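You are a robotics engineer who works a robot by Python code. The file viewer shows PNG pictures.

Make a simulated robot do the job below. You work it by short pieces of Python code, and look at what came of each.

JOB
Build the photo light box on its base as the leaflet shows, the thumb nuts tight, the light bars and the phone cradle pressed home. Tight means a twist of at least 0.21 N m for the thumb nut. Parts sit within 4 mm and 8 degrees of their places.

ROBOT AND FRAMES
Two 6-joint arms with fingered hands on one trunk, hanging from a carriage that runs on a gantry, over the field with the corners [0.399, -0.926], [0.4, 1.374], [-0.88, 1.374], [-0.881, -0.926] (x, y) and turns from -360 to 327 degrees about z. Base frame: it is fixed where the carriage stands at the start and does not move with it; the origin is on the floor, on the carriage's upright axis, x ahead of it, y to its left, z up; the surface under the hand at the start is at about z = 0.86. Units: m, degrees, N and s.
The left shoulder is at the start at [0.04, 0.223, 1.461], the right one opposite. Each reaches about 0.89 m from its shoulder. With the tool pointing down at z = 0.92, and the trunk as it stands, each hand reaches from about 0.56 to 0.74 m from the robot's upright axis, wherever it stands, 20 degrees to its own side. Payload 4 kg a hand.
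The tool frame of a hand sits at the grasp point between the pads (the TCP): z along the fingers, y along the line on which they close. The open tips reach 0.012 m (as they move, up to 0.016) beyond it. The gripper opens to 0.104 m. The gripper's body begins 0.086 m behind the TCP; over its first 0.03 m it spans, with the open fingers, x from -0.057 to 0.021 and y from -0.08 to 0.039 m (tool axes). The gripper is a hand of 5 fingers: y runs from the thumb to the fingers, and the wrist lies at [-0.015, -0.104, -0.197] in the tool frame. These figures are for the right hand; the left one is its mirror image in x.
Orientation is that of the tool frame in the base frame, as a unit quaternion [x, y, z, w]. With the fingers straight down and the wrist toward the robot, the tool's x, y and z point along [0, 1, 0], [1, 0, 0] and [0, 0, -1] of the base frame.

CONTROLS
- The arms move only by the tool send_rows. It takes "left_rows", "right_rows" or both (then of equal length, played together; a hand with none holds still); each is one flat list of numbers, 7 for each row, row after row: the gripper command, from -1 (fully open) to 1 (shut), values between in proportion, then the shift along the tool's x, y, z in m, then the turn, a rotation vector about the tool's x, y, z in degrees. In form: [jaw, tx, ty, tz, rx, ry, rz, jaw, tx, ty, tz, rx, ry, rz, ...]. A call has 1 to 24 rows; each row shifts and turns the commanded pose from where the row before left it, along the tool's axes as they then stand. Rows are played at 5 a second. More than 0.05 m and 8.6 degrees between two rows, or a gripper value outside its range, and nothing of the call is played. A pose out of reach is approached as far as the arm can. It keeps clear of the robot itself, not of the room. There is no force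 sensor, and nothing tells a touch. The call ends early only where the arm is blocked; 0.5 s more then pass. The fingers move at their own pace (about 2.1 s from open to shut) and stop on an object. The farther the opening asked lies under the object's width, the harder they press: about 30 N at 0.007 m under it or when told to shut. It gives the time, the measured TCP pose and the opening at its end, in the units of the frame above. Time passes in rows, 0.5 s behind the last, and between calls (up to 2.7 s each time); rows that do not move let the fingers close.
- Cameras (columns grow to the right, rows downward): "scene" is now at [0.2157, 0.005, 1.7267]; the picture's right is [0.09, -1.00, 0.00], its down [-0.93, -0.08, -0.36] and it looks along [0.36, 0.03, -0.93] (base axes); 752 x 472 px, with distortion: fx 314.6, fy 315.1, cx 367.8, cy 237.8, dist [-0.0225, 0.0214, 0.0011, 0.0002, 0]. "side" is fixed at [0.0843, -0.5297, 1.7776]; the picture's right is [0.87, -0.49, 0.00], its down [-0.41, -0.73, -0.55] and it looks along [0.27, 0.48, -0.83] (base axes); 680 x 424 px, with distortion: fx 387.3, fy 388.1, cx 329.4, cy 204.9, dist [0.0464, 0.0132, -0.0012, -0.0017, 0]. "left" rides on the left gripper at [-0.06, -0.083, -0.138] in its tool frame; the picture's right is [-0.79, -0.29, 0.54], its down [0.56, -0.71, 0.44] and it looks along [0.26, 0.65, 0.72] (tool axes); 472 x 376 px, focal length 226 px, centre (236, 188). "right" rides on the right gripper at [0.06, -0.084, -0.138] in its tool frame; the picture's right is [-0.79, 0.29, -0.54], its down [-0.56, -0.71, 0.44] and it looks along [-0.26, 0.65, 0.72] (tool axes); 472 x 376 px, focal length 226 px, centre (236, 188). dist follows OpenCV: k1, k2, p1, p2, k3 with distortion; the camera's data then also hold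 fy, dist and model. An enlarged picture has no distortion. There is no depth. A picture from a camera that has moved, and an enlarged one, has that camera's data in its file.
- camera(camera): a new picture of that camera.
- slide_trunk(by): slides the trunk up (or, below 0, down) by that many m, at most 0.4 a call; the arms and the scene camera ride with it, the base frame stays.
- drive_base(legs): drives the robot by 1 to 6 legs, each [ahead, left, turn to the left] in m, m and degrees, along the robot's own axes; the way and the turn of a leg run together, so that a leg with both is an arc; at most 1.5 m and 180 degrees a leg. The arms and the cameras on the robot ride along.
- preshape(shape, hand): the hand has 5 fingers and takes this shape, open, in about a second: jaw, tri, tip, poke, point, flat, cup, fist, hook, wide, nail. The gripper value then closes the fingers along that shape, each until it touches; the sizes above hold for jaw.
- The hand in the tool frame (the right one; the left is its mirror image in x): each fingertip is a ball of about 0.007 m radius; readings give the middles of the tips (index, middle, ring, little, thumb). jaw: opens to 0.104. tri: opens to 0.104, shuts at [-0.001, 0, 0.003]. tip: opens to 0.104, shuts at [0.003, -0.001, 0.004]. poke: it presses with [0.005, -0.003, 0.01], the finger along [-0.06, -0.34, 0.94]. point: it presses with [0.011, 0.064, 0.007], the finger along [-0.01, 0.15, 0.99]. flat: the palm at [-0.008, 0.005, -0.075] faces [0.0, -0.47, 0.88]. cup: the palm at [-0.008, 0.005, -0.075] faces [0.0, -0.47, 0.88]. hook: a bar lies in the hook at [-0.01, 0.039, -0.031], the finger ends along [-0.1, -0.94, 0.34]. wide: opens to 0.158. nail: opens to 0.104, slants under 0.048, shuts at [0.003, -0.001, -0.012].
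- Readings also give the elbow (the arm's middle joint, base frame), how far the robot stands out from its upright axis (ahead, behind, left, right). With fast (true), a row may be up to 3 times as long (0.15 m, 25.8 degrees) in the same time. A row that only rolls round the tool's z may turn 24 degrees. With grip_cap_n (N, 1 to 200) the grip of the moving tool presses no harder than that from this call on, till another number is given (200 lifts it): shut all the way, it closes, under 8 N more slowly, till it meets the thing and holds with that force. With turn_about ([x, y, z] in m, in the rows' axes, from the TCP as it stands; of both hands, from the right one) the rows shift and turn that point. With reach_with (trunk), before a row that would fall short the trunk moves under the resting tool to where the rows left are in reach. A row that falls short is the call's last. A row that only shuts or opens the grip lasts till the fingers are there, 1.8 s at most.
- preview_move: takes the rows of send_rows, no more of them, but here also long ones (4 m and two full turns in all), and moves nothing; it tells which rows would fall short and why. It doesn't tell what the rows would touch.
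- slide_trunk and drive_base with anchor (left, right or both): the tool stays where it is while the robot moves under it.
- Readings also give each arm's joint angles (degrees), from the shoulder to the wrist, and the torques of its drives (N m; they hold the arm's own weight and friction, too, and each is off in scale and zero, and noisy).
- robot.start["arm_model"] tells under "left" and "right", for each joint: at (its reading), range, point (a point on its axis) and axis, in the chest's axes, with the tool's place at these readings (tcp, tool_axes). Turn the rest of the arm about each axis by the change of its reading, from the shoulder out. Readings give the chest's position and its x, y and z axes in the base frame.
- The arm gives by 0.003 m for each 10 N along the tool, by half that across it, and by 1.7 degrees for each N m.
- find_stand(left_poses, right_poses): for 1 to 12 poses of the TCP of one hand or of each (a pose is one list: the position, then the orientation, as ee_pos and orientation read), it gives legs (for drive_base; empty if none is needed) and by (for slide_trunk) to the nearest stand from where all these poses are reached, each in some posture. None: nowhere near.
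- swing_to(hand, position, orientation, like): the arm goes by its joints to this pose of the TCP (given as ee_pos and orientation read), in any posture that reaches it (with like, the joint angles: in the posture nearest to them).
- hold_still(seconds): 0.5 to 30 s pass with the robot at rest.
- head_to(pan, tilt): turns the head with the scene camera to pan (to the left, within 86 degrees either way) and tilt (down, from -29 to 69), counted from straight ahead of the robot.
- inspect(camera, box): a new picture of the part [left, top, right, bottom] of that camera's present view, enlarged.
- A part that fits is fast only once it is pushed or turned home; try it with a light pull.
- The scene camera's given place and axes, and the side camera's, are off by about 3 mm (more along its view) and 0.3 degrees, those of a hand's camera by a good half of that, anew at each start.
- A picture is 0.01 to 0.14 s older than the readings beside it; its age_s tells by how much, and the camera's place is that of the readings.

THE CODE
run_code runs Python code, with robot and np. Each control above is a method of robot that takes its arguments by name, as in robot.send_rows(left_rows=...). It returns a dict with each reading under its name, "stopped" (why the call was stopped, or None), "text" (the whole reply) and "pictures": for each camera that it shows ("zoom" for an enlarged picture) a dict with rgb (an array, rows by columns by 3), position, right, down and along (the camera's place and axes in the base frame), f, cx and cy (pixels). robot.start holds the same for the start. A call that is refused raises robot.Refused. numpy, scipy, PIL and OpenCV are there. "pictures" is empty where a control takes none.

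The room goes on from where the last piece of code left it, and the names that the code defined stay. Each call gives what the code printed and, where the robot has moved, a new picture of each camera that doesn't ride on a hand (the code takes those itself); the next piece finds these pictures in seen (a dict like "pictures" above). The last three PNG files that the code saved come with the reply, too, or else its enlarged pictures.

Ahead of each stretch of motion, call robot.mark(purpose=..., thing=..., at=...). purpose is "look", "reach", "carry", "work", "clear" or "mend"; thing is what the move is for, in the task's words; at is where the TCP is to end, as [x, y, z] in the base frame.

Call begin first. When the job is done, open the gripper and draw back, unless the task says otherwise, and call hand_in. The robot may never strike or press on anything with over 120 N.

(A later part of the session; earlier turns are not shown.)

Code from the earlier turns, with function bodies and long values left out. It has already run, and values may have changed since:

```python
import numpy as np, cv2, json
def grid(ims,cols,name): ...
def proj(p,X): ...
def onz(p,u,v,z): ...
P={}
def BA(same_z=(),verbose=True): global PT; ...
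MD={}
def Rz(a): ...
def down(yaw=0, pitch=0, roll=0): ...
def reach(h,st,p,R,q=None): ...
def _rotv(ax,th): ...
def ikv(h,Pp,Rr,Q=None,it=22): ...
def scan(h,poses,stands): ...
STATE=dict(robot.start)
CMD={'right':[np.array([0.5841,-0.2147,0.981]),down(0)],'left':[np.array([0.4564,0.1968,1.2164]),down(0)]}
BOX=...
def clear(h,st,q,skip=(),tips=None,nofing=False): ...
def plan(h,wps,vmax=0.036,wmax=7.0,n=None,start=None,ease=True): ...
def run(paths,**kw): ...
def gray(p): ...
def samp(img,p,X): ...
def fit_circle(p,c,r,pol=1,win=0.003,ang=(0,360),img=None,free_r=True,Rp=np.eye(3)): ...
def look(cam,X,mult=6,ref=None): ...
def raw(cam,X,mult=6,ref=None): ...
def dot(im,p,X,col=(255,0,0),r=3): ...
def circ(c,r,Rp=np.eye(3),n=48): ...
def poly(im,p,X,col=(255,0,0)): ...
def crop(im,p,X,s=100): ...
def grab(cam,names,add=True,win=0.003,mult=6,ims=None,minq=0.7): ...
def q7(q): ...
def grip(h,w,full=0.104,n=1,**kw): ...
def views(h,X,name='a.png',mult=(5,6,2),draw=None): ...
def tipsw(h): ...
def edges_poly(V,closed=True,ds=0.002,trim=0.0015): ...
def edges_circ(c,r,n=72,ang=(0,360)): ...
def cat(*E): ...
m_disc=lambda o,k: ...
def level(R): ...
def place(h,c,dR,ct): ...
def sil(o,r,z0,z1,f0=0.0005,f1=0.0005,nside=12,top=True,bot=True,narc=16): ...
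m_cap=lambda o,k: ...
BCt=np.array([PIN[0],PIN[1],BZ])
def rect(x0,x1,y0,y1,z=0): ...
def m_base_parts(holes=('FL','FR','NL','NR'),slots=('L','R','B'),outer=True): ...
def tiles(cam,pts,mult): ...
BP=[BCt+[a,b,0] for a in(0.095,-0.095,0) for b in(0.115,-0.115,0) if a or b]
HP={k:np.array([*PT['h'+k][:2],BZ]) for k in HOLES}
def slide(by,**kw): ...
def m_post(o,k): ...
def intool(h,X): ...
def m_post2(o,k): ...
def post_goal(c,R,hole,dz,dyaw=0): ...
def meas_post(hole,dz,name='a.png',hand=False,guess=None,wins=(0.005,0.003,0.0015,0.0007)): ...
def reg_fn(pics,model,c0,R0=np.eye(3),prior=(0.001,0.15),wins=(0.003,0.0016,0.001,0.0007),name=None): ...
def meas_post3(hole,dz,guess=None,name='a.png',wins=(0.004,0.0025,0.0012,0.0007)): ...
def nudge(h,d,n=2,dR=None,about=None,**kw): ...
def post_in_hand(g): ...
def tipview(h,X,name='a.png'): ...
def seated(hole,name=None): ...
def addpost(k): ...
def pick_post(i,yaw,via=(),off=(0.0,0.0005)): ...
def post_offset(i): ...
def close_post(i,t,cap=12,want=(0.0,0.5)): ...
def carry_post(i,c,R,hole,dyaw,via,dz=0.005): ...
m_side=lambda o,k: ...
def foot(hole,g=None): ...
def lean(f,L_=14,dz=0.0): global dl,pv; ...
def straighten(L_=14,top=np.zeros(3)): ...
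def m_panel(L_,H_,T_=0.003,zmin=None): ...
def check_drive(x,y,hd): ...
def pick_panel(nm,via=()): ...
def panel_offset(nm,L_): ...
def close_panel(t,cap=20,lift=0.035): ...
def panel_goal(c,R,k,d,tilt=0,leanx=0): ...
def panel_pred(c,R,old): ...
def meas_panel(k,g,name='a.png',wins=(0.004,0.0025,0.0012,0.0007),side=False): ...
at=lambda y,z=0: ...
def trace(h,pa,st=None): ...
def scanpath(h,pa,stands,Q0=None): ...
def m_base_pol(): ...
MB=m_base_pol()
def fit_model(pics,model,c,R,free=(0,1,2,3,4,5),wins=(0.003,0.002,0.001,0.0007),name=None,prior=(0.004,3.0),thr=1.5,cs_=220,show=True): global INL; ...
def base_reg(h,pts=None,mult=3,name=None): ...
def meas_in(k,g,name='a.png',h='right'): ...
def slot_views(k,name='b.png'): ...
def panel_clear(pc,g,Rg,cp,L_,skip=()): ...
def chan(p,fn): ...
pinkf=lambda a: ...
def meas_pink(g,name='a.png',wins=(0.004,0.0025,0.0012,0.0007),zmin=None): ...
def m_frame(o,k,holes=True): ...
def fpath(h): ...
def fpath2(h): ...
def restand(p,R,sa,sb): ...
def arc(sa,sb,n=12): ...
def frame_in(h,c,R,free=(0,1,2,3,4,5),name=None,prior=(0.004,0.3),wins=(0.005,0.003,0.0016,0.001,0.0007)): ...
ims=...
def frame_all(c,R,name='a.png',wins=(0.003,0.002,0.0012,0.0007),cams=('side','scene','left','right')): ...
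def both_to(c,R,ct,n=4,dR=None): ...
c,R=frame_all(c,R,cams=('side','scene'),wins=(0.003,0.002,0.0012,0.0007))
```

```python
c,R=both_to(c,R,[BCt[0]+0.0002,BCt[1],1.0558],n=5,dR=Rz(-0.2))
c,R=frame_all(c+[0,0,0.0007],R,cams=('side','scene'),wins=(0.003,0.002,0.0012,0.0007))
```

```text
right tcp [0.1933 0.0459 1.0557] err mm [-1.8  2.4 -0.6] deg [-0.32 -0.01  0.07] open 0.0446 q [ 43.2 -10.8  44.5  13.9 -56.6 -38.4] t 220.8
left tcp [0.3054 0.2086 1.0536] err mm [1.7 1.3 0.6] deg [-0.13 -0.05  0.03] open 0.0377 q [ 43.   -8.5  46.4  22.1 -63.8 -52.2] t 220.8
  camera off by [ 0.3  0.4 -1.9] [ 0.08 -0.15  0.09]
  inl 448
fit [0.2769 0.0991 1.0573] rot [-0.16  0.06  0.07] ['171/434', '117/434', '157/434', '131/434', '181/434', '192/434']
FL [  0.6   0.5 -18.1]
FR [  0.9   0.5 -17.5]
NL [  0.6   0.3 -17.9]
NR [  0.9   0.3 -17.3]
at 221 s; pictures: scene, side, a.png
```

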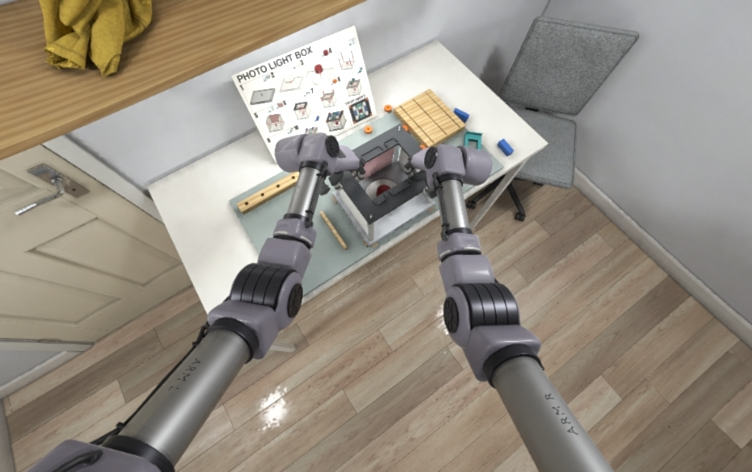

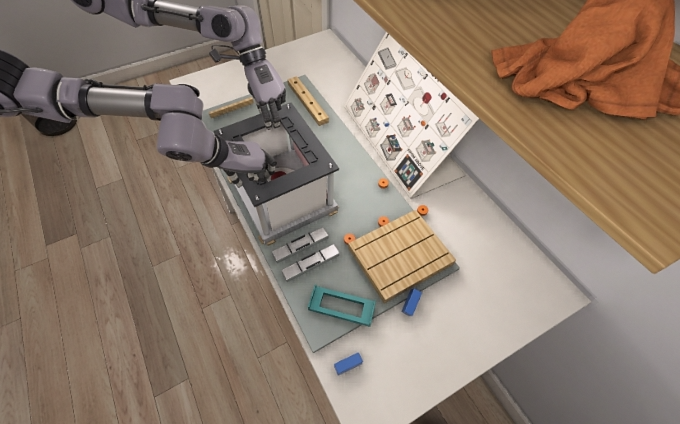

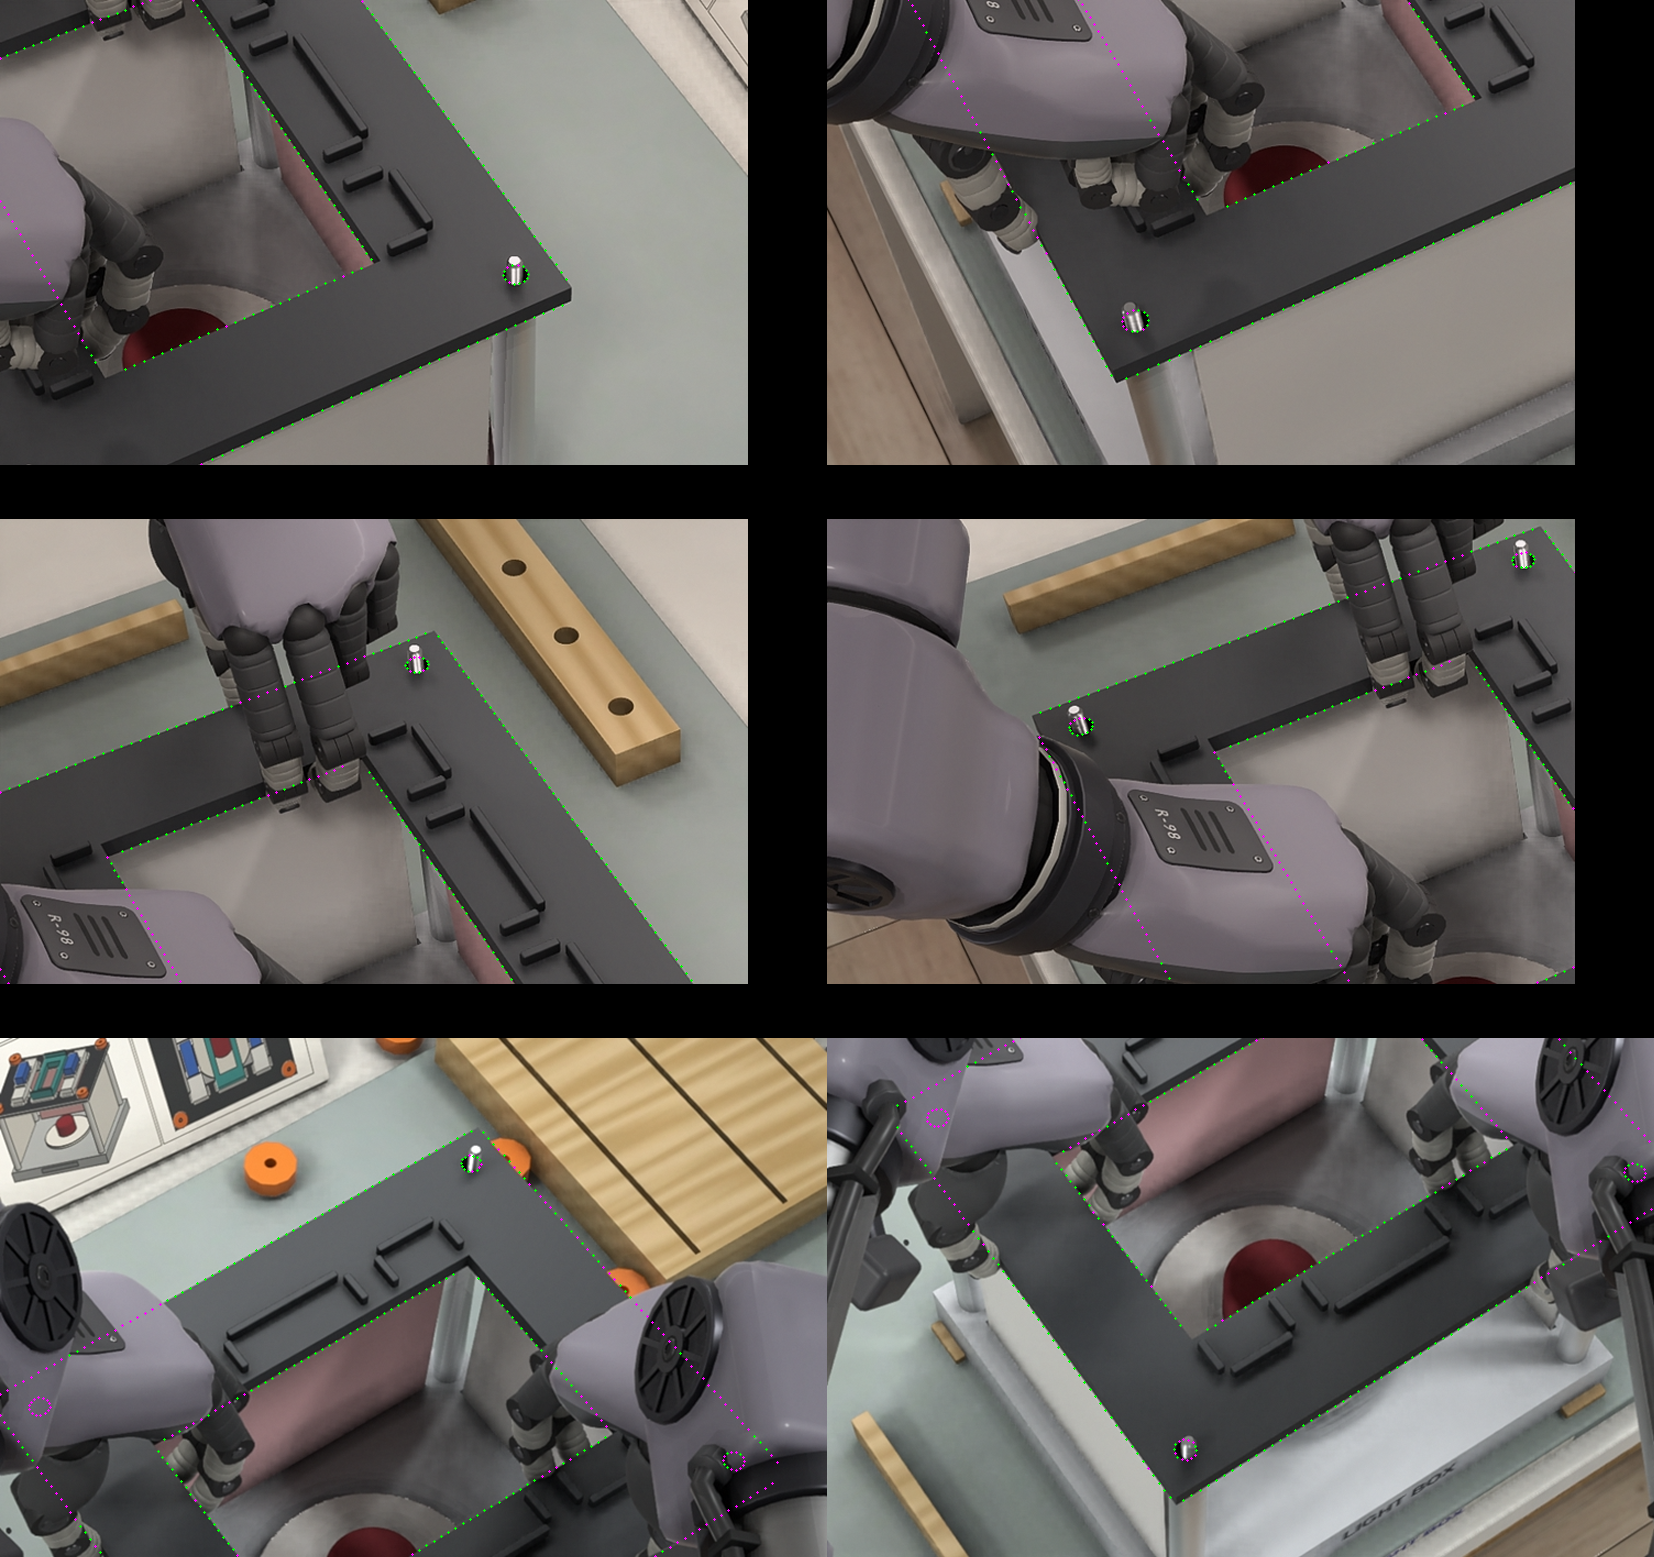

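```python
cFr=np.array([0.2769,0.0991,1.0570])
del BOX['frame'];BOX['rails']=([0.2,0.28,0.86],[0.36,0.50,0.895]);BOX['top']=([0.167,-0.031,1.049],[0.387,0.229,1.057])
print(STATE["right joints allow a turn about the tool's z of"],STATE['right_joint torques'],STATE['left_joint torques'])
def yaw_range(h,rel,pitch=0,y0=0,step=6,mmin=4,dqmax=16):
    rel=np.array(rel,float);N=len(rel);res=[]
    m0,Q0=ikv(h,rel,np.tile(down(y0,pitch),(N,1,1)))
    for sg in(1,-1):
        Q=Q0.copy();ok=m0>mmin;ext=np.full(N,float(y0))
        for k in range(1,45):
            y=y0+sg*k*step
            m,Q2=ikv(h,rel,np.tile(down(y,pitch),(N,1,1)),Q,it=6)
            lim=MD[h]['lim'];m=np.where(m>-1,np.minimum(m+100*0,99),m)
            ok&=(m>mmin)&(np.abs(Q2-Q).max(1)<dqmax);ext[ok]=y;Q=Q2
            if not ok.any():break
        res.append(ext)
    return res[1],res[0],m0
for dz in(-0.47,-0.40,-0.33):
    xs=np.arange(0.25,0.70,0.05);ys=np.arange(-0.55,-0.12,0.05)
    rel=np.array([[x,y,dz] for y in ys for x in xs]);lo,hi,m0=yaw_range('right',rel)
    print('dz',dz,'x',xs.round(2))
    for i,y in enumerate(ys):print('%5.2f'%y,' '.join('%4d..%3d'%(lo[i*len(xs)+j],hi[i*len(xs)+j]) for j in range(len(xs))))
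```

```text
[40.0, -20.0] [17.87, -0.54, -0.69, 8.06, -0.73, 0.56, -0.01] [19.13, -0.42, 1.04, 7.36, -0.52, 0.31, 0.14]
dz -0.47 x [0.25 0.3  0.35 0.4  0.45 0.5  0.55 0.6  0.65]
-0.55    0..  0    0..  0 -120..  0 -126..102 -150.. 90 -144.. 60 -114.. 42  -90.. 24    0..  0
-0.50    0..  0    0..  0 -108.. 18 -114..102 -126..102 -156.. 84 -126.. 60 -102.. 36  -72.. 12
-0.45    0..  0    0..  0 -108..114 -108..108 -120..102 -138..114 -132.. 78 -108.. 54  -78.. 30
-0.40    0..  0 -102.. 36 -108..114 -108..108 -114..102 -126..102 -144.. 96 -108.. 66  -84.. 42
-0.35 -108.. 36 -108..120 -108..114 -108..102 -114..102 -120..102 -144..108 -114.. 78  -84.. 54
-0.30  -54..120 -114..114 -108..108 -108..102 -114.. 96 -120..102 -150..126 -114.. 90  -84.. 60
-0.25  -12..114  -18..108  -24..102  -36.. 96  -60.. 96 -114..102 -150..138 -108.. 96  -84.. 66
-0.20    0..  0    0..  0    0..  0    0.. 90   -6.. 96  -18..102  -42..138 -108..102  -78.. 72
-0.15    0..  0    0..  0    0..  0    0..  0    0..  0    0..  0    0..138  -12..102  -48.. 78
dz -0.4 x [0.25 0.3  0.35 0.4  0.45 0.5  0.55 0.6  0.65]
-0.55    0..  0    0..  0    0..  0    0..  0 -108.. 90 -132.. 78 -132.. 54 -108.. 36  -78.. 12
-0.50    0..  0    0..  0    0..  0    0..  0 -102.. 90 -114.. 90 -144.. 78 -114.. 54  -90.. 30
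-0.45    0..  0    0..  0    0..  0  -90..  0  -96.. 96 -108.. 90 -126.. 96 -120.. 66  -96.. 42
-0.40    0..  0    0..  0    0..  0  -90..102  -96.. 96 -102.. 90 -114.. 90 -126.. 84  -96.. 54
-0.35    0..  0    0..  0  -90.. 36  -90..102  -96.. 96 -102.. 90 -108.. 90 -132.. 96 -102.. 66
-0.30    0..  0    0..  0 -102..108  -96.. 96  -96.. 90 -102.. 90 -108.. 90 -132..108 -102.. 78
-0.25    0..  0    0..  0  -12.. 96  -18.. 90  -30.. 84 -102.. 84 -102.. 90 -126..114  -96.. 84
-0.20    0..  0    0..  0    0..  0    0..  0    0..  0   -6.. 84  -18.. 90  -48..120  -96.. 90
-0.15    0..  0    0..  0    0..  0    0..  0    0..  0    0..  0    0..  0    0..120  -18.. 90
dz -0.33 x [0.25 0.3  0.35 0.4  0.45 0.5  0.55 0.6  0.65]
-0.55    0..  0    0..  0    0..  0    0..  0    0..  0 -102.. 78 -144.. 66 -114.. 48  -90.. 24
-0.50    0..  0    0..  0    0..  0    0..  0    0..  0  -90.. 78 -108.. 78 -126.. 60  -96.. 42
-0.45    0..  0    0..  0    0..  0    0..  0  -72.. 30  -84.. 84  -96.. 78 -132.. 78 -102.. 54
-0.40    0..  0    0..  0    0..  0    0..  0  -72.. 90  -84.. 84  -90.. 78 -108.. 96 -108.. 66
-0.35    0..  0    0..  0    0..  0  -72.. 24  -78.. 90  -84.. 84  -90.. 78 -102.. 84 -108.. 78
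-0.30    0..  0    0..  0    0..  0  -84.. 96  -84.. 84  -84.. 78  -90.. 78 -102.. 84 -108.. 84
-0.25    0..  0    0..  0    0..  0  -12.. 84  -24.. 78  -36.. 72  -90.. 72  -96.. 84 -108.. 96
-0.20    0..  0    0..  0    0..  0    0..  0    0..  0    0.. 60  -12.. 72  -30.. 84 -102.. 96
-0.15    0..  0    0..  0    0..  0    0..  0    0..  0    0..  0    0..  0    0..  0   -6..102
at 221 s; pictures: none, as the robot has not moved
```

```python
NUT={k:PT['nut'+k].copy() for k in 'ABCD'}
ps=[look('side',[0.54,-0.10,0.88],6),look('side',[0.42,-0.13,0.88],6),look('scene',[0.54,-0.08,0.88],6)]
grid([cv2.resize(p['rgb'],None,fx=1.3,fy=1.3,interpolation=cv2.INTER_CUBIC) for p in ps],2,'a.png');P['nuts2']=ps
```

```text
at 221 s; pictures: a.png
```

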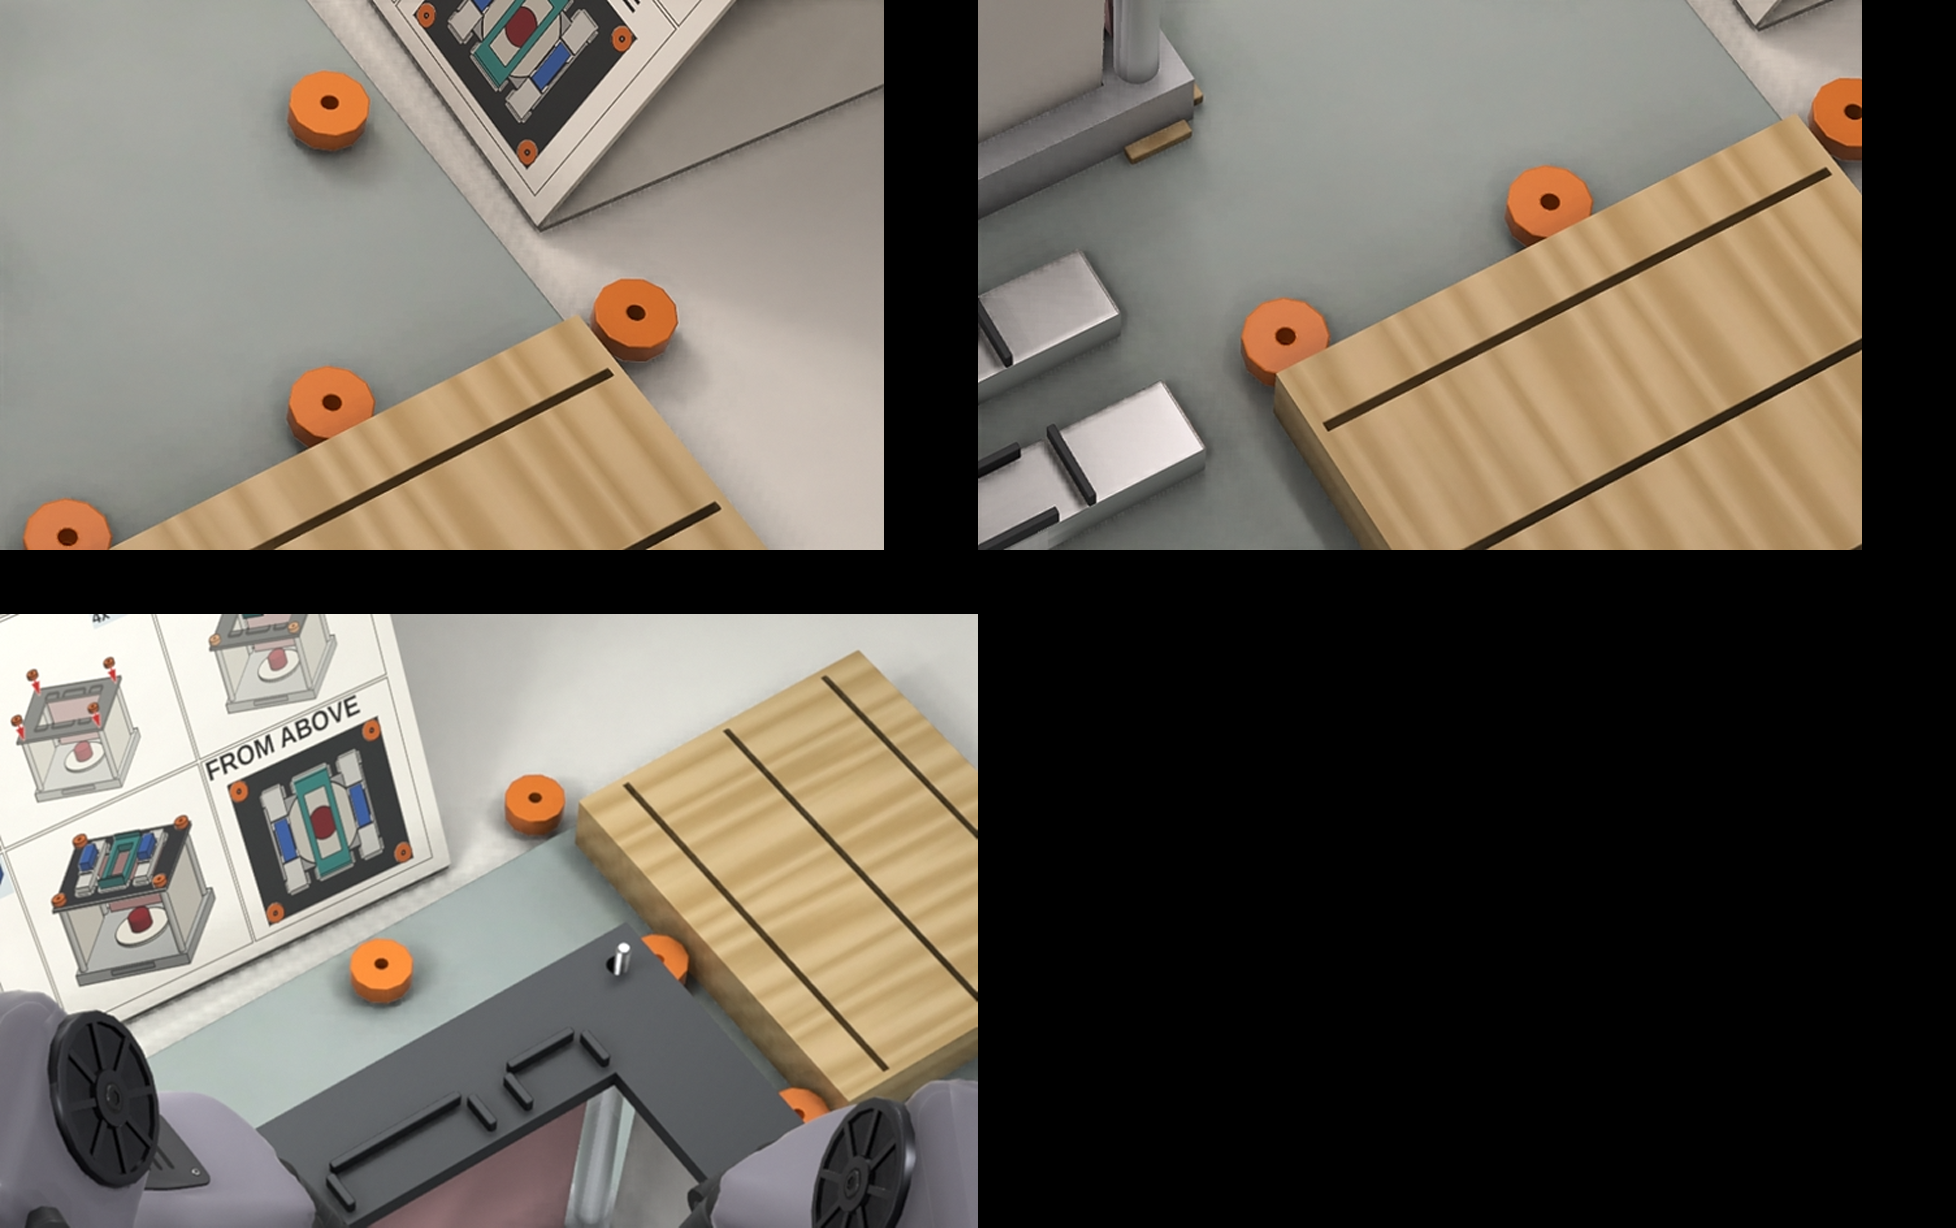

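```python
NR_,NH=0.015,0.014
def m_nut(o,k,hole=True):
    th=np.radians(np.arange(12)*30.);V=np.stack([np.cos(th),np.sin(th),0*th],1)*NR_;E=[]
    vis=[]
    for i in range(12):
        a,b=V[i],V[(i+1)%12];m=(a+b)/2;n=m/np.linalg.norm(m);v=(o-m)@n>0;vis.append(v)
        z=np.array([0,0,-NH if v else 0]);E.append(edges_poly([a+z,b+z],False,0.0016,0.001))
    for i in range(12):
        if vis[i]!=vis[i-1]:E.append(edges_poly([V[i]-[0,0,0.001],V[i]-[0,0,NH-0.001]],False,0.0015,0.001))
    if hole:E.append(edges_circ([0,0,0],0.0033,16))
    return cat(*E)
print(onz(ps[0],np.array([[400,100.]])/1.3,0.874),onz(ps[0],np.array([[560,310.]])/1.3,0.874))
NP={}
for k,pp in(('A',[ps[0]]),('B',[ps[0]]),('C',[ps[1]]),('D',[ps[1]])):
    best=None
    for a in(0,7.5,15,22.5):
        c_,R_=fit_model(pp,m_nut,NUT[k],Rz(a),free=(0,1,5),wins=(0.0015,0.001,0.0006),prior=(0.003,10),show=False)
        if best is None or INL>best[0]:best=(INL,c_,R_)
    NP[k]=best[1:];fit_model(pp,m_nut,*best[1:],free=(0,1,5),wins=(0.0006,),name='n%s.png'%k)
ims=[]
for k,p in(('A',ps[0]),('B',ps[0]),('C',ps[1]),('D',ps[1])):
    im=cv2.resize(p['rgb'],None,fx=4,fy=4,interpolation=cv2.INTER_CUBIC);c_,R_=NP[k]
    for u,v in proj(p,c_+m_nut(R_.T@(p['position']-c_),0)[0]@R_.T)*4:cv2.circle(im,(int(u),int(v)),1,(0,0,255),-1)
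    u,v=(proj(p,c_)[0]*4).astype(int);ims.append(im[max(v-180,0):v+220,max(u-200,0):u+200])
grid(ims,4,'a.png')
```

```text
Traceback (most recent call last):
  File "code143", line 12, in <module>
    print(onz(ps[0],np.array([[400,100.]])/1.3,0.874),onz(ps[0],np.array([[560,310.]])/1.3,0.874))
          ~~~^^^^^^^^^^^^^^^^^^^^^^^^^^^^^^^^^^^^^^^^
TypeError: onz() missing 1 required positional argument: 'z'
at 221 s; pictures: none, as the robot has not moved
```

```python
print(onz(ps[0],400/1.3,113/1.3,0.874),onz(ps[0],560/1.3,310/1.3,0.874))
NP={}
for k,pp in(('A',[ps[0]]),('B',[ps[0]]),('C',[ps[1]]),('D',[ps[1]])):
    best=None
    for a in(0,7.5,15,22.5):
        c_,R_=fit_model(pp,m_nut,NUT[k],Rz(a),free=(0,1,5),wins=(0.0015,0.001,0.0006),prior=(0.003,10),show=False)
        if best is None or INL>best[0]:best=(INL,c_,R_)
    NP[k]=best[1:];fit_model(pp,m_nut,*best[1:],free=(0,1,5),wins=(0.0006,))
ims=[]
for k,p in(('A',ps[0]),('B',ps[0]),('C',ps[1]),('D',ps[1])):
    im=cv2.resize(p['rgb'],None,fx=4,fy=4,interpolation=cv2.INTER_CUBIC);c_,R_=NP[k]
    for u,v in proj(p,c_+m_nut(R_.T@(p['position']-c_),0)[0]@R_.T)*4:cv2.circle(im,(int(u),int(v)),1,(0,0,255),-1)
    u,v=(proj(p,c_)[0]*4).astype(int);ims.append(im[max(v-180,0):v+220,max(u-200,0):u+200])
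grid(ims,4,'a.png')
```

```text
[ 0.57   -0.0293  0.874 ] [ 0.5704 -0.1301  0.874 ]
fit [ 0.5924 -0.1452  0.8759] rot [ 0.    0.   17.17] ['63/80']
fit [ 0.5423 -0.0206  0.8883] rot [0.   0.   5.06] ['71/80']
fit [ 0.4714 -0.1294  0.8883] rot [0.   0.   3.49] ['62/80']
fit [ 0.3646 -0.1303  0.8883] rot [0.   0.   6.78] ['55/80']
at 221 s; pictures: a.png
```

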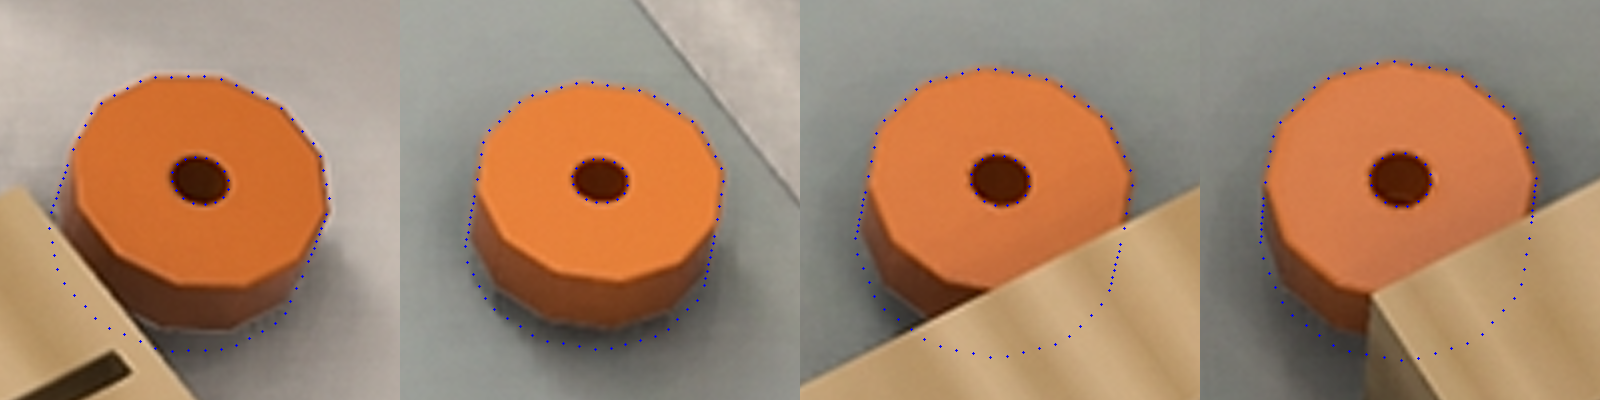

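```python
NH=0.010
STUD={k:np.array([v[0],v[1],1.067]) for k,v in HP.items()}
PY={'A':[75,90,105,120,-60,-75],'B':[-45,-20,0,20,45,70,90],'C':[10],'D':[14]}
S=np.array([[x,y,hd,1.54] for x in np.arange(-0.36,0.10,0.03) for y in np.arange(-0.45,0.62,0.03) for hd in range(-40,81,10)])
def relof(S,X):
    Rc=_rotv(np.array([0,0,1.]),np.radians(S[:,2]));return np.einsum('nji,nj->ni',Rc,np.array(X)-S[:,[0,1,3]])
from scipy.interpolate import RegularGridInterpolator as RGI
xs=np.arange(0.2,0.76,0.025);ys=np.arange(-0.65,-0.05,0.025)
rel=np.array([[x,y,-0.47] for x in xs for y in ys]);lo,hi,m0=yaw_range('right',rel,step=6,mmin=6,dqmax=14)
from scipy.ndimage import minimum_filter,maximum_filter
LO=RGI((xs,ys),lo.reshape(len(xs),-1),bounds_error=False,fill_value=0);HI=RGI((xs,ys),hi.reshape(len(xs),-1),bounds_error=False,fill_value=0)
RNG={k:HI(relof(S,X)[:,:2])-LO(relof(S,X)[:,:2]) for k,X in STUD.items()}
PK={}
for k in NUT:
    ms=[]
    for y in PY[k]:
        g=NUT[k]-[0,0,0.001];ms.append(np.minimum(*scan('right',[(g,down(y)),(g+[0,0,0.2],down(y))],S)))
    PK[k]=np.array(ms)
import itertools
for n in NUT:
    for s in STUD:
        ok=PK[n].max(0)>10
        if not ok.any():print(n,s,'none');continue
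        i=np.argmax(np.where(ok,RNG[s],-1));print(n,s,S[i].round(2),RNG[s][i].round(),'pick yaw',PY[n][PK[n][:,i].argmax()],PK[n][:,i].max().round(),'n ok>200',(ok&(RNG[s]>200)).sum())
p=look('scene',[0.67,0.05,0.98],6);grid([cv2.resize(p['rgb'],None,fx=2,fy=2,interpolation=cv2.INTER_CUBIC)],1,'a.png')
```

```text
A FL [-0.12 -0.24 80.    1.54] 244.0 pick yaw -60 14.0 n ok>200 23
A FR [0.09 0.33 0.   1.54] 228.0 pick yaw -60 21.0 n ok>200 45
A NL [-0.12 -0.24 80.    1.54] 121.0 pick yaw -60 14.0 n ok>200 0
A NR [-0.12 -0.24 80.    1.54] 117.0 pick yaw -60 14.0 n ok>200 0
B FL [-0.06 -0.27 80.    1.54] 255.0 pick yaw 20 33.0 n ok>200 224
B FR [-0.03  0.21 20.    1.54] 228.0 pick yaw 45 38.0 n ok>200 225
B NL [-0.18 -0.3  80.    1.54] 237.0 pick yaw 45 17.0 n ok>200 17
B NR [-0.21 -0.24 80.    1.54] 228.0 pick yaw 20 18.0 n ok>200 6
C FL [-0.06 -0.27 80.    1.54] 255.0 pick yaw 10 11.0 n ok>200 48
C FR [-0.12 -0.42 70.    1.54] 259.0 pick yaw 10 31.0 n ok>200 399
C NL [-0.3  -0.21 70.    1.54] 243.0 pick yaw 10 20.0 n ok>200 11
C NR [-0.27  0.06 40.    1.54] 228.0 pick yaw 10 18.0 n ok>200 50
D FL [-0.06 -0.27 80.    1.54] 255.0 pick yaw 14 10.0 n ok>200 49
D FR [-0.18  0.3   0.    1.54] 260.0 pick yaw 14 23.0 n ok>200 521
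D NL [-0.36 -0.12 60.    1.54] 247.0 pick yaw 14 23.0 n ok>200 20
D NR [-0.3  -0.42 70.    1.54] 252.0 pick yaw 14 20.0 n ok>200 182
at 221 s; pictures: a.png
```

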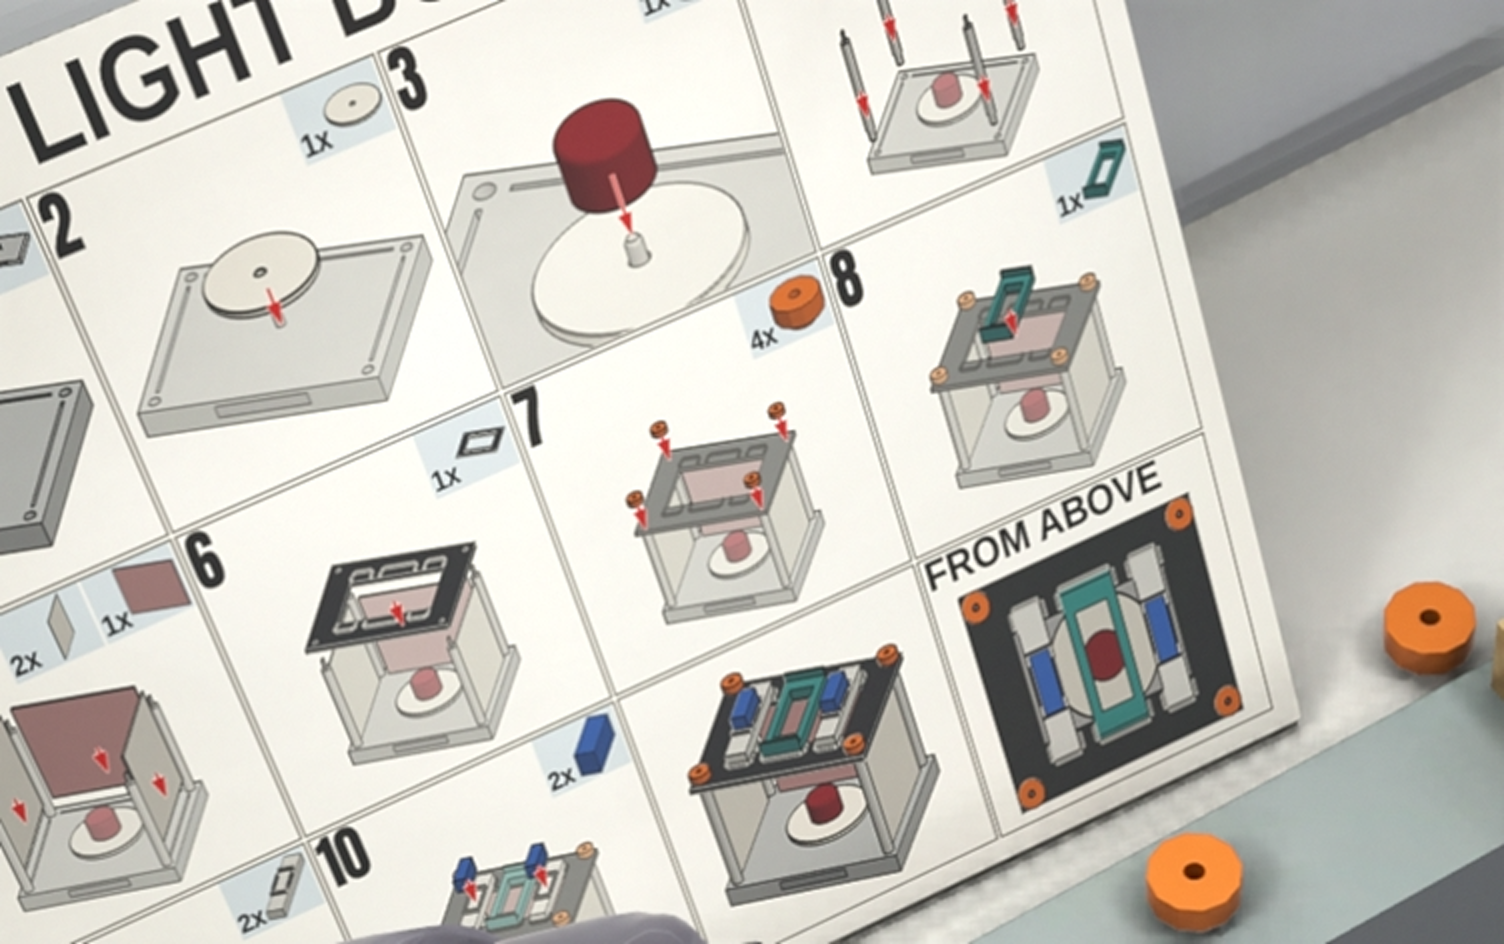

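```python
for k in('cap','disc'):BOX.pop(k,None)
BOX['box']=([0.17,-0.024,0.9],[0.379,0.221,1.057])
TIPS_N=np.array([[0.008,0.028,0.004],[-0.01,0.028,0.004],[-0.026,-0.005,-0.06],[-0.042,-0.008,-0.066],[0,-0.028,0.003]])
def stroke_clear(st,s,lo,hi):
    q=None;cm=(9,)
    X=STUD[s]+[0,0,0.008];y0=st[2]
    for ys in(np.linspace(y0,y0+hi,6),np.linspace(y0,y0+lo,6)):
        q=None
        for y in ys:
            m,q=reach('right',st,X,down(y),q);cm=min(cm,clear('right',st,q,skip=('post'+s,'top','box'),tips=TIPS_N,nofing=True))
    return cm
CAND={}
for n,s in(('B','FL'),('A','FR'),('A','FL'),('B','FR'),('C','NL'),('D','NR'),('C','NR'),('D','NL'),('C','FL')):
    out=[];ok=np.where((PK[n].max(0)>12)&(RNG[s]>185))[0]
    ok=ok[np.argsort(-RNG[s][ok])];ok=ok[::max(1,len(ok)//45)]
    for i in ok:
        best=None
        for j,y in enumerate(PY[n]):
            if PK[n][j,i]<12:continue
            m,q=reach('right',S[i],NUT[n]-[0,0,0.001],down(y));cl=clear('right',S[i],q,tips=TIPS_N,nofing=True)
            if best is None or min(cl[0],0.04)*1000+m*0.3>best[0]:best=(min(cl[0],0.04)*1000+m*0.3,y,round(m),cl)
        if best[3][0]<0.015:continue
        r_=relof(S[i:i+1],STUD[s])[:,:2];l_,h_=LO(r_)[0],HI(r_)[0]
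        sc=stroke_clear(S[i],s,max(l_,-110),min(h_,105))
        if sc[0]<0.02:continue
        out.append((S[i],round(l_),round(h_),best[1:],sc))
    CAND[n,s]=out;print(n,s,len(ok),len(out))
    for o in sorted(out,key=lambda o:o[0][2])[::max(1,len(out)//6)]:print('   ',o[0].round(2),*o[1:])
```

```text
B FL 49 38
    [ 0.    0.48 10.    1.54] -108 110 (-45, 37, (0.016, 'top', 'fore')) (0.062, 'shelf', 'hand')
    [-0.12  0.3  40.    1.54] -102 111 (-45, 47, (0.015, 'top', 'fore')) (0.055, 'shelf', 'hand')
    [-0.24 -0.03 60.    1.54] -132 106 (20, 25, (0.026, 'leaf1', 'knuck')) (0.054, 'shelf', 'fore')
    [-0.12 -0.09 60.    1.54] -114 98 (20, 47, (0.026, 'leaf1', 'knuck')) (0.055, 'shelf', 'hand')
    [-0.12 -0.15 70.    1.54] -116 98 (20, 50, (0.026, 'leaf1', 'knuck')) (0.055, 'shelf', 'hand')
    [-0.06 -0.27 80.    1.54] -146 110 (20, 46, (0.026, 'leaf1', 'knuck')) (0.049, 'shelf', 'fore')
    [ 0.   -0.21 80.    1.54] -110 96 (20, 44, (0.026, 'leaf1', 'knuck')) (0.055, 'shelf', 'hand')
A FR 54 45
    [0.09 0.33 0.   1.54] -108 120 (-60, 31, (0.021, 'leaf1', 'hand')) (0.062, 'shelf', 'wmotor')
    [ 0.03  0.21 20.    1.54] -109 86 (-60, 39, (0.021, 'leaf1', 'hand')) (0.022, 'shelf', 'fore')
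    [-0.06  0.06 40.    1.54] -108 119 (-60, 41, (0.021, 'leaf1', 'hand')) (0.055, 'shelf', 'hand')
    [-0.06 -0.   50.    1.54] -108 97 (-60, 46, (0.021, 'leaf1', 'hand')) (0.029, 'shelf', 'fore')
    [-0.12 -0.09 60.    1.54] -102 90 (-60, 27, (0.021, 'leaf1', 'hand')) (0.026, 'shelf', 'fore')
    [-0.06 -0.33 70.    1.54] -108 96 (75, 53, (0.019, 'leaf1', 'knuck')) (0.055, 'shelf', 'hand')
    [ 0.   -0.42 80.    1.54] -108 96 (75, 55, (0.019, 'leaf1', 'knuck')) (0.055, 'shelf', 'hand')
A FL 22 16
    [-0.06  0.24 40.    1.54] -80 110 (-60, 32, (0.021, 'leaf1', 'hand')) (0.055, 'shelf', 'hand')
    [-0.12  0.09 50.    1.54] -104 96 (-60, 24, (0.021, 'leaf1', 'hand')) (0.055, 'shelf', 'hand')
    [-0.12 -0.06 60.    1.54] -110 96 (-60, 32, (0.021, 'leaf1', 'hand')) (0.055, 'shelf', 'hand')
    [-0.12 -0.03 60.    1.54] -108 96 (-60, 35, (0.021, 'leaf1', 'hand')) (0.055, 'shelf', 'hand')
    [-0.12 -0.15 70.    1.54] -116 98 (-60, 32, (0.021, 'leaf1', 'hand')) (0.055, 'shelf', 'hand')
    [-0.06 -0.15 70.    1.54] -111 96 (-60, 39, (0.021, 'leaf1', 'hand')) (0.055, 'shelf', 'hand')
    [-0.09 -0.12 70.    1.54] -108 96 (-60, 44, (0.021, 'leaf1', 'hand')) (0.055, 'shelf', 'hand')
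    [-0.09 -0.24 80.    1.54] -127 102 (-60, 41, (0.021, 'leaf1', 'hand')) (0.052, 'shelf', 'fore')
B FR 52 34
    [  0.06   0.48 -10.     1.54] -106 104 (-45, 29, (0.018, 'top', 'fore')) (0.054, 'shelf', 'wmotor')
    [-0.09  0.21 10.    1.54] -108 96 (20, 31, (0.019, 'postFR', 'fore')) (0.063, 'shelf', 'wmotor')
    [-0.09  0.15 30.    1.54] -102 116 (20, 43, (0.022, 'top', 'fore')) (0.056, 'shelf', 'hand')
    [-0.12  0.06 40.    1.54] -102 114 (20, 43, (0.026, 'leaf1', 'knuck')) (0.055, 'shelf', 'hand')
    [-0.15 -0.03 50.    1.54] -102 112 (20, 45, (0.026, 'leaf1', 'knuck')) (0.055, 'shelf', 'hand')
    [-0.12 -0.15 60.    1.54] -102 108 (20, 42, (0.026, 'leaf1', 'knuck')) (0.055, 'shelf', 'hand')
    [-0.06 -0.39 80.    1.54] -108 98 (20, 40, (0.026, 'leaf1', 'knuck')) (0.052, 'shelf', 'wmotor')
C NL 14 14
    [-0.3  -0.12 60.    1.54] -116 103 (10, 33, (0.031, 'top', 'cam')) (0.091, 'w1', 'hand')
    [-0.3  -0.09 60.    1.54] -114 97 (10, 35, (0.031, 'top', 'cam')) (0.091, 'w1', 'hand')
    [-0.3  -0.21 70.    1.54] -132 111 (10, 33, (0.031, 'top', 'cam')) (0.091, 'w1', 'hand')
    [-0.27 -0.24 70.    1.54] -123 105 (10, 42, (0.031, 'top', 'cam')) (0.091, 'w1', 'hand')
    [-0.24 -0.27 70.    1.54] -109 97 (10, 48, (0.031, 'top', 'cam')) (0.091, 'w1', 'hand')
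    [-0.15 -0.33 80.    1.54] -113 101 (10, 49, (0.031, 'top', 'cam')) (0.091, 'w1', 'hand')
    [-0.21 -0.33 80.    1.54] -112 88 (10, 53, (0.031, 'top', 'cam')) (0.091, 'w1', 'hand')
D NR 50 50
    [  0.09   0.45 -30.     1.54] -104 117 (14, 32, (0.039, 'top', 'cam')) (0.091, 'w2', 'knuck')
    [-0.18  0.21 20.    1.54] -108 101 (14, 51, (0.039, 'top', 'cam')) (0.091, 'w2', 'knuck')
    [-0.36 -0.06 40.    1.54] -108 96 (14, 36, (0.039, 'top', 'cam')) (0.091, 'w2', 'hand')
    [-0.33 -0.21 50.    1.54] -91 96 (14, 38, (0.039, 'top', 'cam')) (0.091, 'w2', 'hand')
    [-0.36 -0.15 60.    1.54] -102 105 (14, 50, (0.039, 'top', 'cam')) (0.091, 'w2', 'hand')
    [-0.3  -0.24 70.    1.54] -102 108 (14, 51, (0.039, 'top', 'cam')) (0.091, 'w2', 'hand')
    [-0.27 -0.36 80.    1.54] -106 102 (14, 49, (0.039, 'top', 'cam')) (0.091, 'w2', 'hand')
C NR 60 60
    [-0.15  0.24 10.    1.54] -76 116 (10, 25, (0.031, 'top', 'cam')) (0.091, 'w2', 'knuck')
    [-0.27  0.03 40.    1.54] -108 110 (10, 31, (0.031, 'top', 'cam')) (0.091, 'w2', 'hand')
    [-0.24 -0.03 50.    1.54] -84 116 (10, 52, (0.031, 'top', 'cam')) (0.091, 'w2', 'hand')
    [-0.24 -0.12 60.    1.54] -85 114 (10, 54, (0.031, 'top', 'cam')) (0.091, 'w2', 'hand')
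    [-0.24 -0.36 70.    1.54] -108 96 (10, 29, (0.031, 'top', 'cam')) (0.091, 'w2', 'hand')
    [-0.27 -0.36 80.    1.54] -106 102 (10, 29, (0.031, 'top', 'cam')) (0.091, 'w2', 'hand')
D NL 27 27
    [-0.36  0.12 40.    1.54] -108 96 (14, 34, (0.039, 'top', 'cam')) (0.091, 'w1', 'hand')
    [-0.36 -0.09 50.    1.54] -103 111 (14, 46, (0.039, 'top', 'cam')) (0.091, 'w1', 'hand')
    [-0.33 -0.15 60.    1.54] -126 111 (14, 51, (0.039, 'top', 'cam')) (0.091, 'w1', 'hand')
    [-0.3  -0.15 60.    1.54] -93 109 (14, 50, (0.039, 'top', 'cam')) (0.091, 'w1', 'hand')
    [-0.3  -0.24 70.    1.54] -118 95 (14, 51, (0.039, 'top', 'cam')) (0.091, 'w1', 'hand')
    [-0.18 -0.3  80.    1.54] -126 111 (14, 42, (0.039, 'top', 'cam')) (0.091, 'w1', 'hand')
    [-0.21 -0.33 80.    1.54] -112 88 (14, 45, (0.039, 'top', 'cam')) (0.091, 'w1', 'hand')
C FL 58 58
    [-0.12  0.33 20.    1.54] -101 96 (10, 35, (0.031, 'top', 'cam')) (0.062, 'shelf', 'hand')
    [-0.21  0.06 40.    1.54] -123 108 (10, 52, (0.031, 'top', 'cam')) (0.055, 'shelf', 'hand')
    [-0.24 -0.   50.    1.54] -143 108 (10, 52, (0.031, 'top', 'cam')) (0.054, 'shelf', 'fore')
    [-0.24 -0.06 50.    1.54] -112 89 (10, 50, (0.031, 'top', 'cam')) (0.055, 'shelf', 'hand')
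    [-0.24 -0.12 60.    1.54] -117 78 (10, 54, (0.031, 'top', 'cam')) (0.055, 'shelf', 'hand')
    [-0.15 -0.24 70.    1.54] -111 80 (10, 47, (0.031, 'top', 'cam')) (0.05, 'shelf', 'fore')
    [ 0.03 -0.33 80.    1.54] -112 100 (10, 28, (0.031, 'top', 'cam')) (0.038, 'shelf', 'fore')
at 221 s; pictures: none, as the robot has not moved
```

```python
S=np.array([[x,y,hd,1.54] for x in np.arange(-0.24,-0.02,0.015) for y in np.arange(-0.26,0.16,0.015) for hd in range(40,76,5)])
def rng2(S,s):
    r_=relof(S,STUD[s])[:,:2];return LO(r_),HI(r_)
mA=np.max([np.minimum(*scan('right',[(NUT['A']-[0,0,0.001],down(y)),(NUT['A']+[0,0,0.2],down(y))],S)) for y in(-60,)],0)
mA2=np.minimum(*scan('right',[(NUT['A']-[0,0,0.001],down(75)),(NUT['A']+[0,0,0.2],down(75))],S))
mB=np.minimum(*scan('right',[(NUT['B']-[0,0,0.001],down(20)),(NUT['B']+[0,0,0.2],down(20))],S))
a,b=rng2(S,'FL'),rng2(S,'FR');sc=np.minimum(a[1]-a[0],b[1]-b[0])
for nm,mm in(('-60',mA),('75',mA2)):
  k=np.where((mm>10)&(mB>12))[0]
  for i in k[np.argsort(-sc[k])[:8]]:print(nm,S[i].round(3),mm[i].round(),mB[i].round(),'FL',a[0][i].round(),a[1][i].round(),'FR',b[0][i].round(),b[1][i].round(),stroke_clear(S[i],'FL',-105,100),stroke_clear(S[i],'FR',-100,100))
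S2=np.array([[x,y,hd,1.54] for x in np.arange(-0.38,-0.12,0.015) for y in np.arange(-0.4,0.1,0.015) for hd in range(40,81,5)])
mC=np.minimum(*scan('right',[(NUT['C']-[0,0,0.001],down(10)),(NUT['C']+[0,0,0.2],down(10))],S2))
a,b=rng2(S2,'NL'),rng2(S2,'NR');sc=np.minimum(a[1]-a[0],b[1]-b[0]);k=np.where(mC>15)[0]
for i in k[np.argsort(-sc[k])[:10]]:print(S2[i].round(3),mC[i].round(),'NL',a[0][i].round(),a[1][i].round(),'NR',b[0][i].round(),b[1][i].round())
```

```text
-60 [-0.12 -0.11 60.    1.54] 12.0 30.0 FL -114.0 102.0 FR -102.0 114.0 (0.055, 'shelf', 'hand') (0.046, 'shelf', 'fore')
-60 [-0.12  -0.155 65.     1.54 ] 11.0 32.0 FL -125.0 114.0 FR -102.0 113.0 (0.055, 'shelf', 'hand') (0.035, 'shelf', 'fore')
-60 [-0.105 -0.11  60.     1.54 ] 10.0 32.0 FL -114.0 100.0 FR -103.0 115.0 (0.055, 'shelf', 'hand') (0.043, 'shelf', 'fore')
-60 [-0.045 -0.2   75.     1.54 ] 12.0 26.0 FL -115.0 98.0 FR -107.0 111.0 (0.055, 'shelf', 'hand') (-0.06, 'shelf', 'elbow')
-60 [-0.105 -0.14  65.     1.54 ] 10.0 32.0 FL -115.0 101.0 FR -102.0 110.0 (0.055, 'shelf', 'hand') (0.012, 'shelf', 'elbow')
-60 [-0.105 -0.095 60.     1.54 ] 12.0 31.0 FL -114.0 97.0 FR -102.0 119.0 (0.055, 'shelf', 'hand') (0.027, 'shelf', 'fore')
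-60 [-0.03 -0.2  75.    1.54] 11.0 24.0 FL -114.0 97.0 FR -108.0 119.0 (0.055, 'shelf', 'hand') (-0.06, 'shelf', 'elbow')
-60 [-0.075 -0.215 75.     1.54 ] 10.0 31.0 FL -124.0 104.0 FR -102.0 108.0 (0.055, 'shelf', 'hand') (-0.042, 'shelf', 'upper')
75 [-0.105 -0.17  60.     1.54 ] 17.0 33.0 FL -97.0 114.0 FR -106.0 105.0 (0.055, 'shelf', 'hand') (0.055, 'shelf', 'hand')
75 [-0.105 -0.23  65.     1.54 ] 14.0 33.0 FL -107.0 95.0 FR -107.0 103.0 (0.038, 'shelf', 'fore') (0.055, 'shelf', 'hand')
75 [-0.09  -0.245 65.     1.54 ] 17.0 34.0 FL -102.0 91.0 FR -108.0 101.0 (0.044, 'shelf', 'fore') (0.055, 'shelf', 'hand')
75 [-0.105 -0.185 60.     1.54 ] 22.0 33.0 FL -80.0 111.0 FR -108.0 102.0 (0.053, 'shelf', 'fore') (0.055, 'shelf', 'hand')
75 [-0.105 -0.155 60.     1.54 ] 11.0 33.0 FL -80.0 110.0 FR -104.0 107.0 (0.055, 'shelf', 'hand') (0.055, 'shelf', 'hand')
75 [-0.105 -0.245 65.     1.54 ] 22.0 33.0 FL -100.0 88.0 FR -108.0 101.0 (0.043, 'shelf', 'fore') (0.055, 'shelf', 'hand')
75 [-0.09 -0.26 65.    1.54] 25.0 34.0 FL -94.0 85.0 FR -108.0 97.0 (0.041, 'shelf', 'fore') (0.055, 'shelf', 'hand')
75 [-0.105 -0.26  65.     1.54 ] 23.0 32.0 FL -93.0 81.0 FR -108.0 97.0 (0.038, 'shelf', 'fore') (0.055, 'shelf', 'hand')
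[-0.275 -0.16  65.     1.54 ] 23.0 NL -117.0 104.0 NR -102.0 114.0
[-0.245 -0.235 70.     1.54 ] 30.0 NL -124.0 112.0 NR -108.0 108.0
[-0.305 -0.115 60.     1.54 ] 17.0 NL -115.0 103.0 NR -102.0 113.0
[-0.29 -0.16 65.    1.54] 21.0 NL -120.0 107.0 NR -102.0 113.0
[-0.305 -0.205 70.     1.54 ] 19.0 NL -136.0 111.0 NR -102.0 113.0
[-0.305 -0.16  65.     1.54 ] 18.0 NL -125.0 114.0 NR -102.0 112.0
[-0.275 -0.175 65.     1.54 ] 24.0 NL -122.0 107.0 NR -103.0 111.0
[-0.305 -0.1   60.     1.54 ] 17.0 NL -114.0 100.0 NR -102.0 111.0
[-0.23 -0.28 75.    1.54] 21.0 NL -122.0 103.0 NR -107.0 106.0
[-0.26 -0.22 70.    1.54] 20.0 NL -126.0 111.0 NR -103.0 109.0
at 221 s; pictures: none, as the robot has not moved
```

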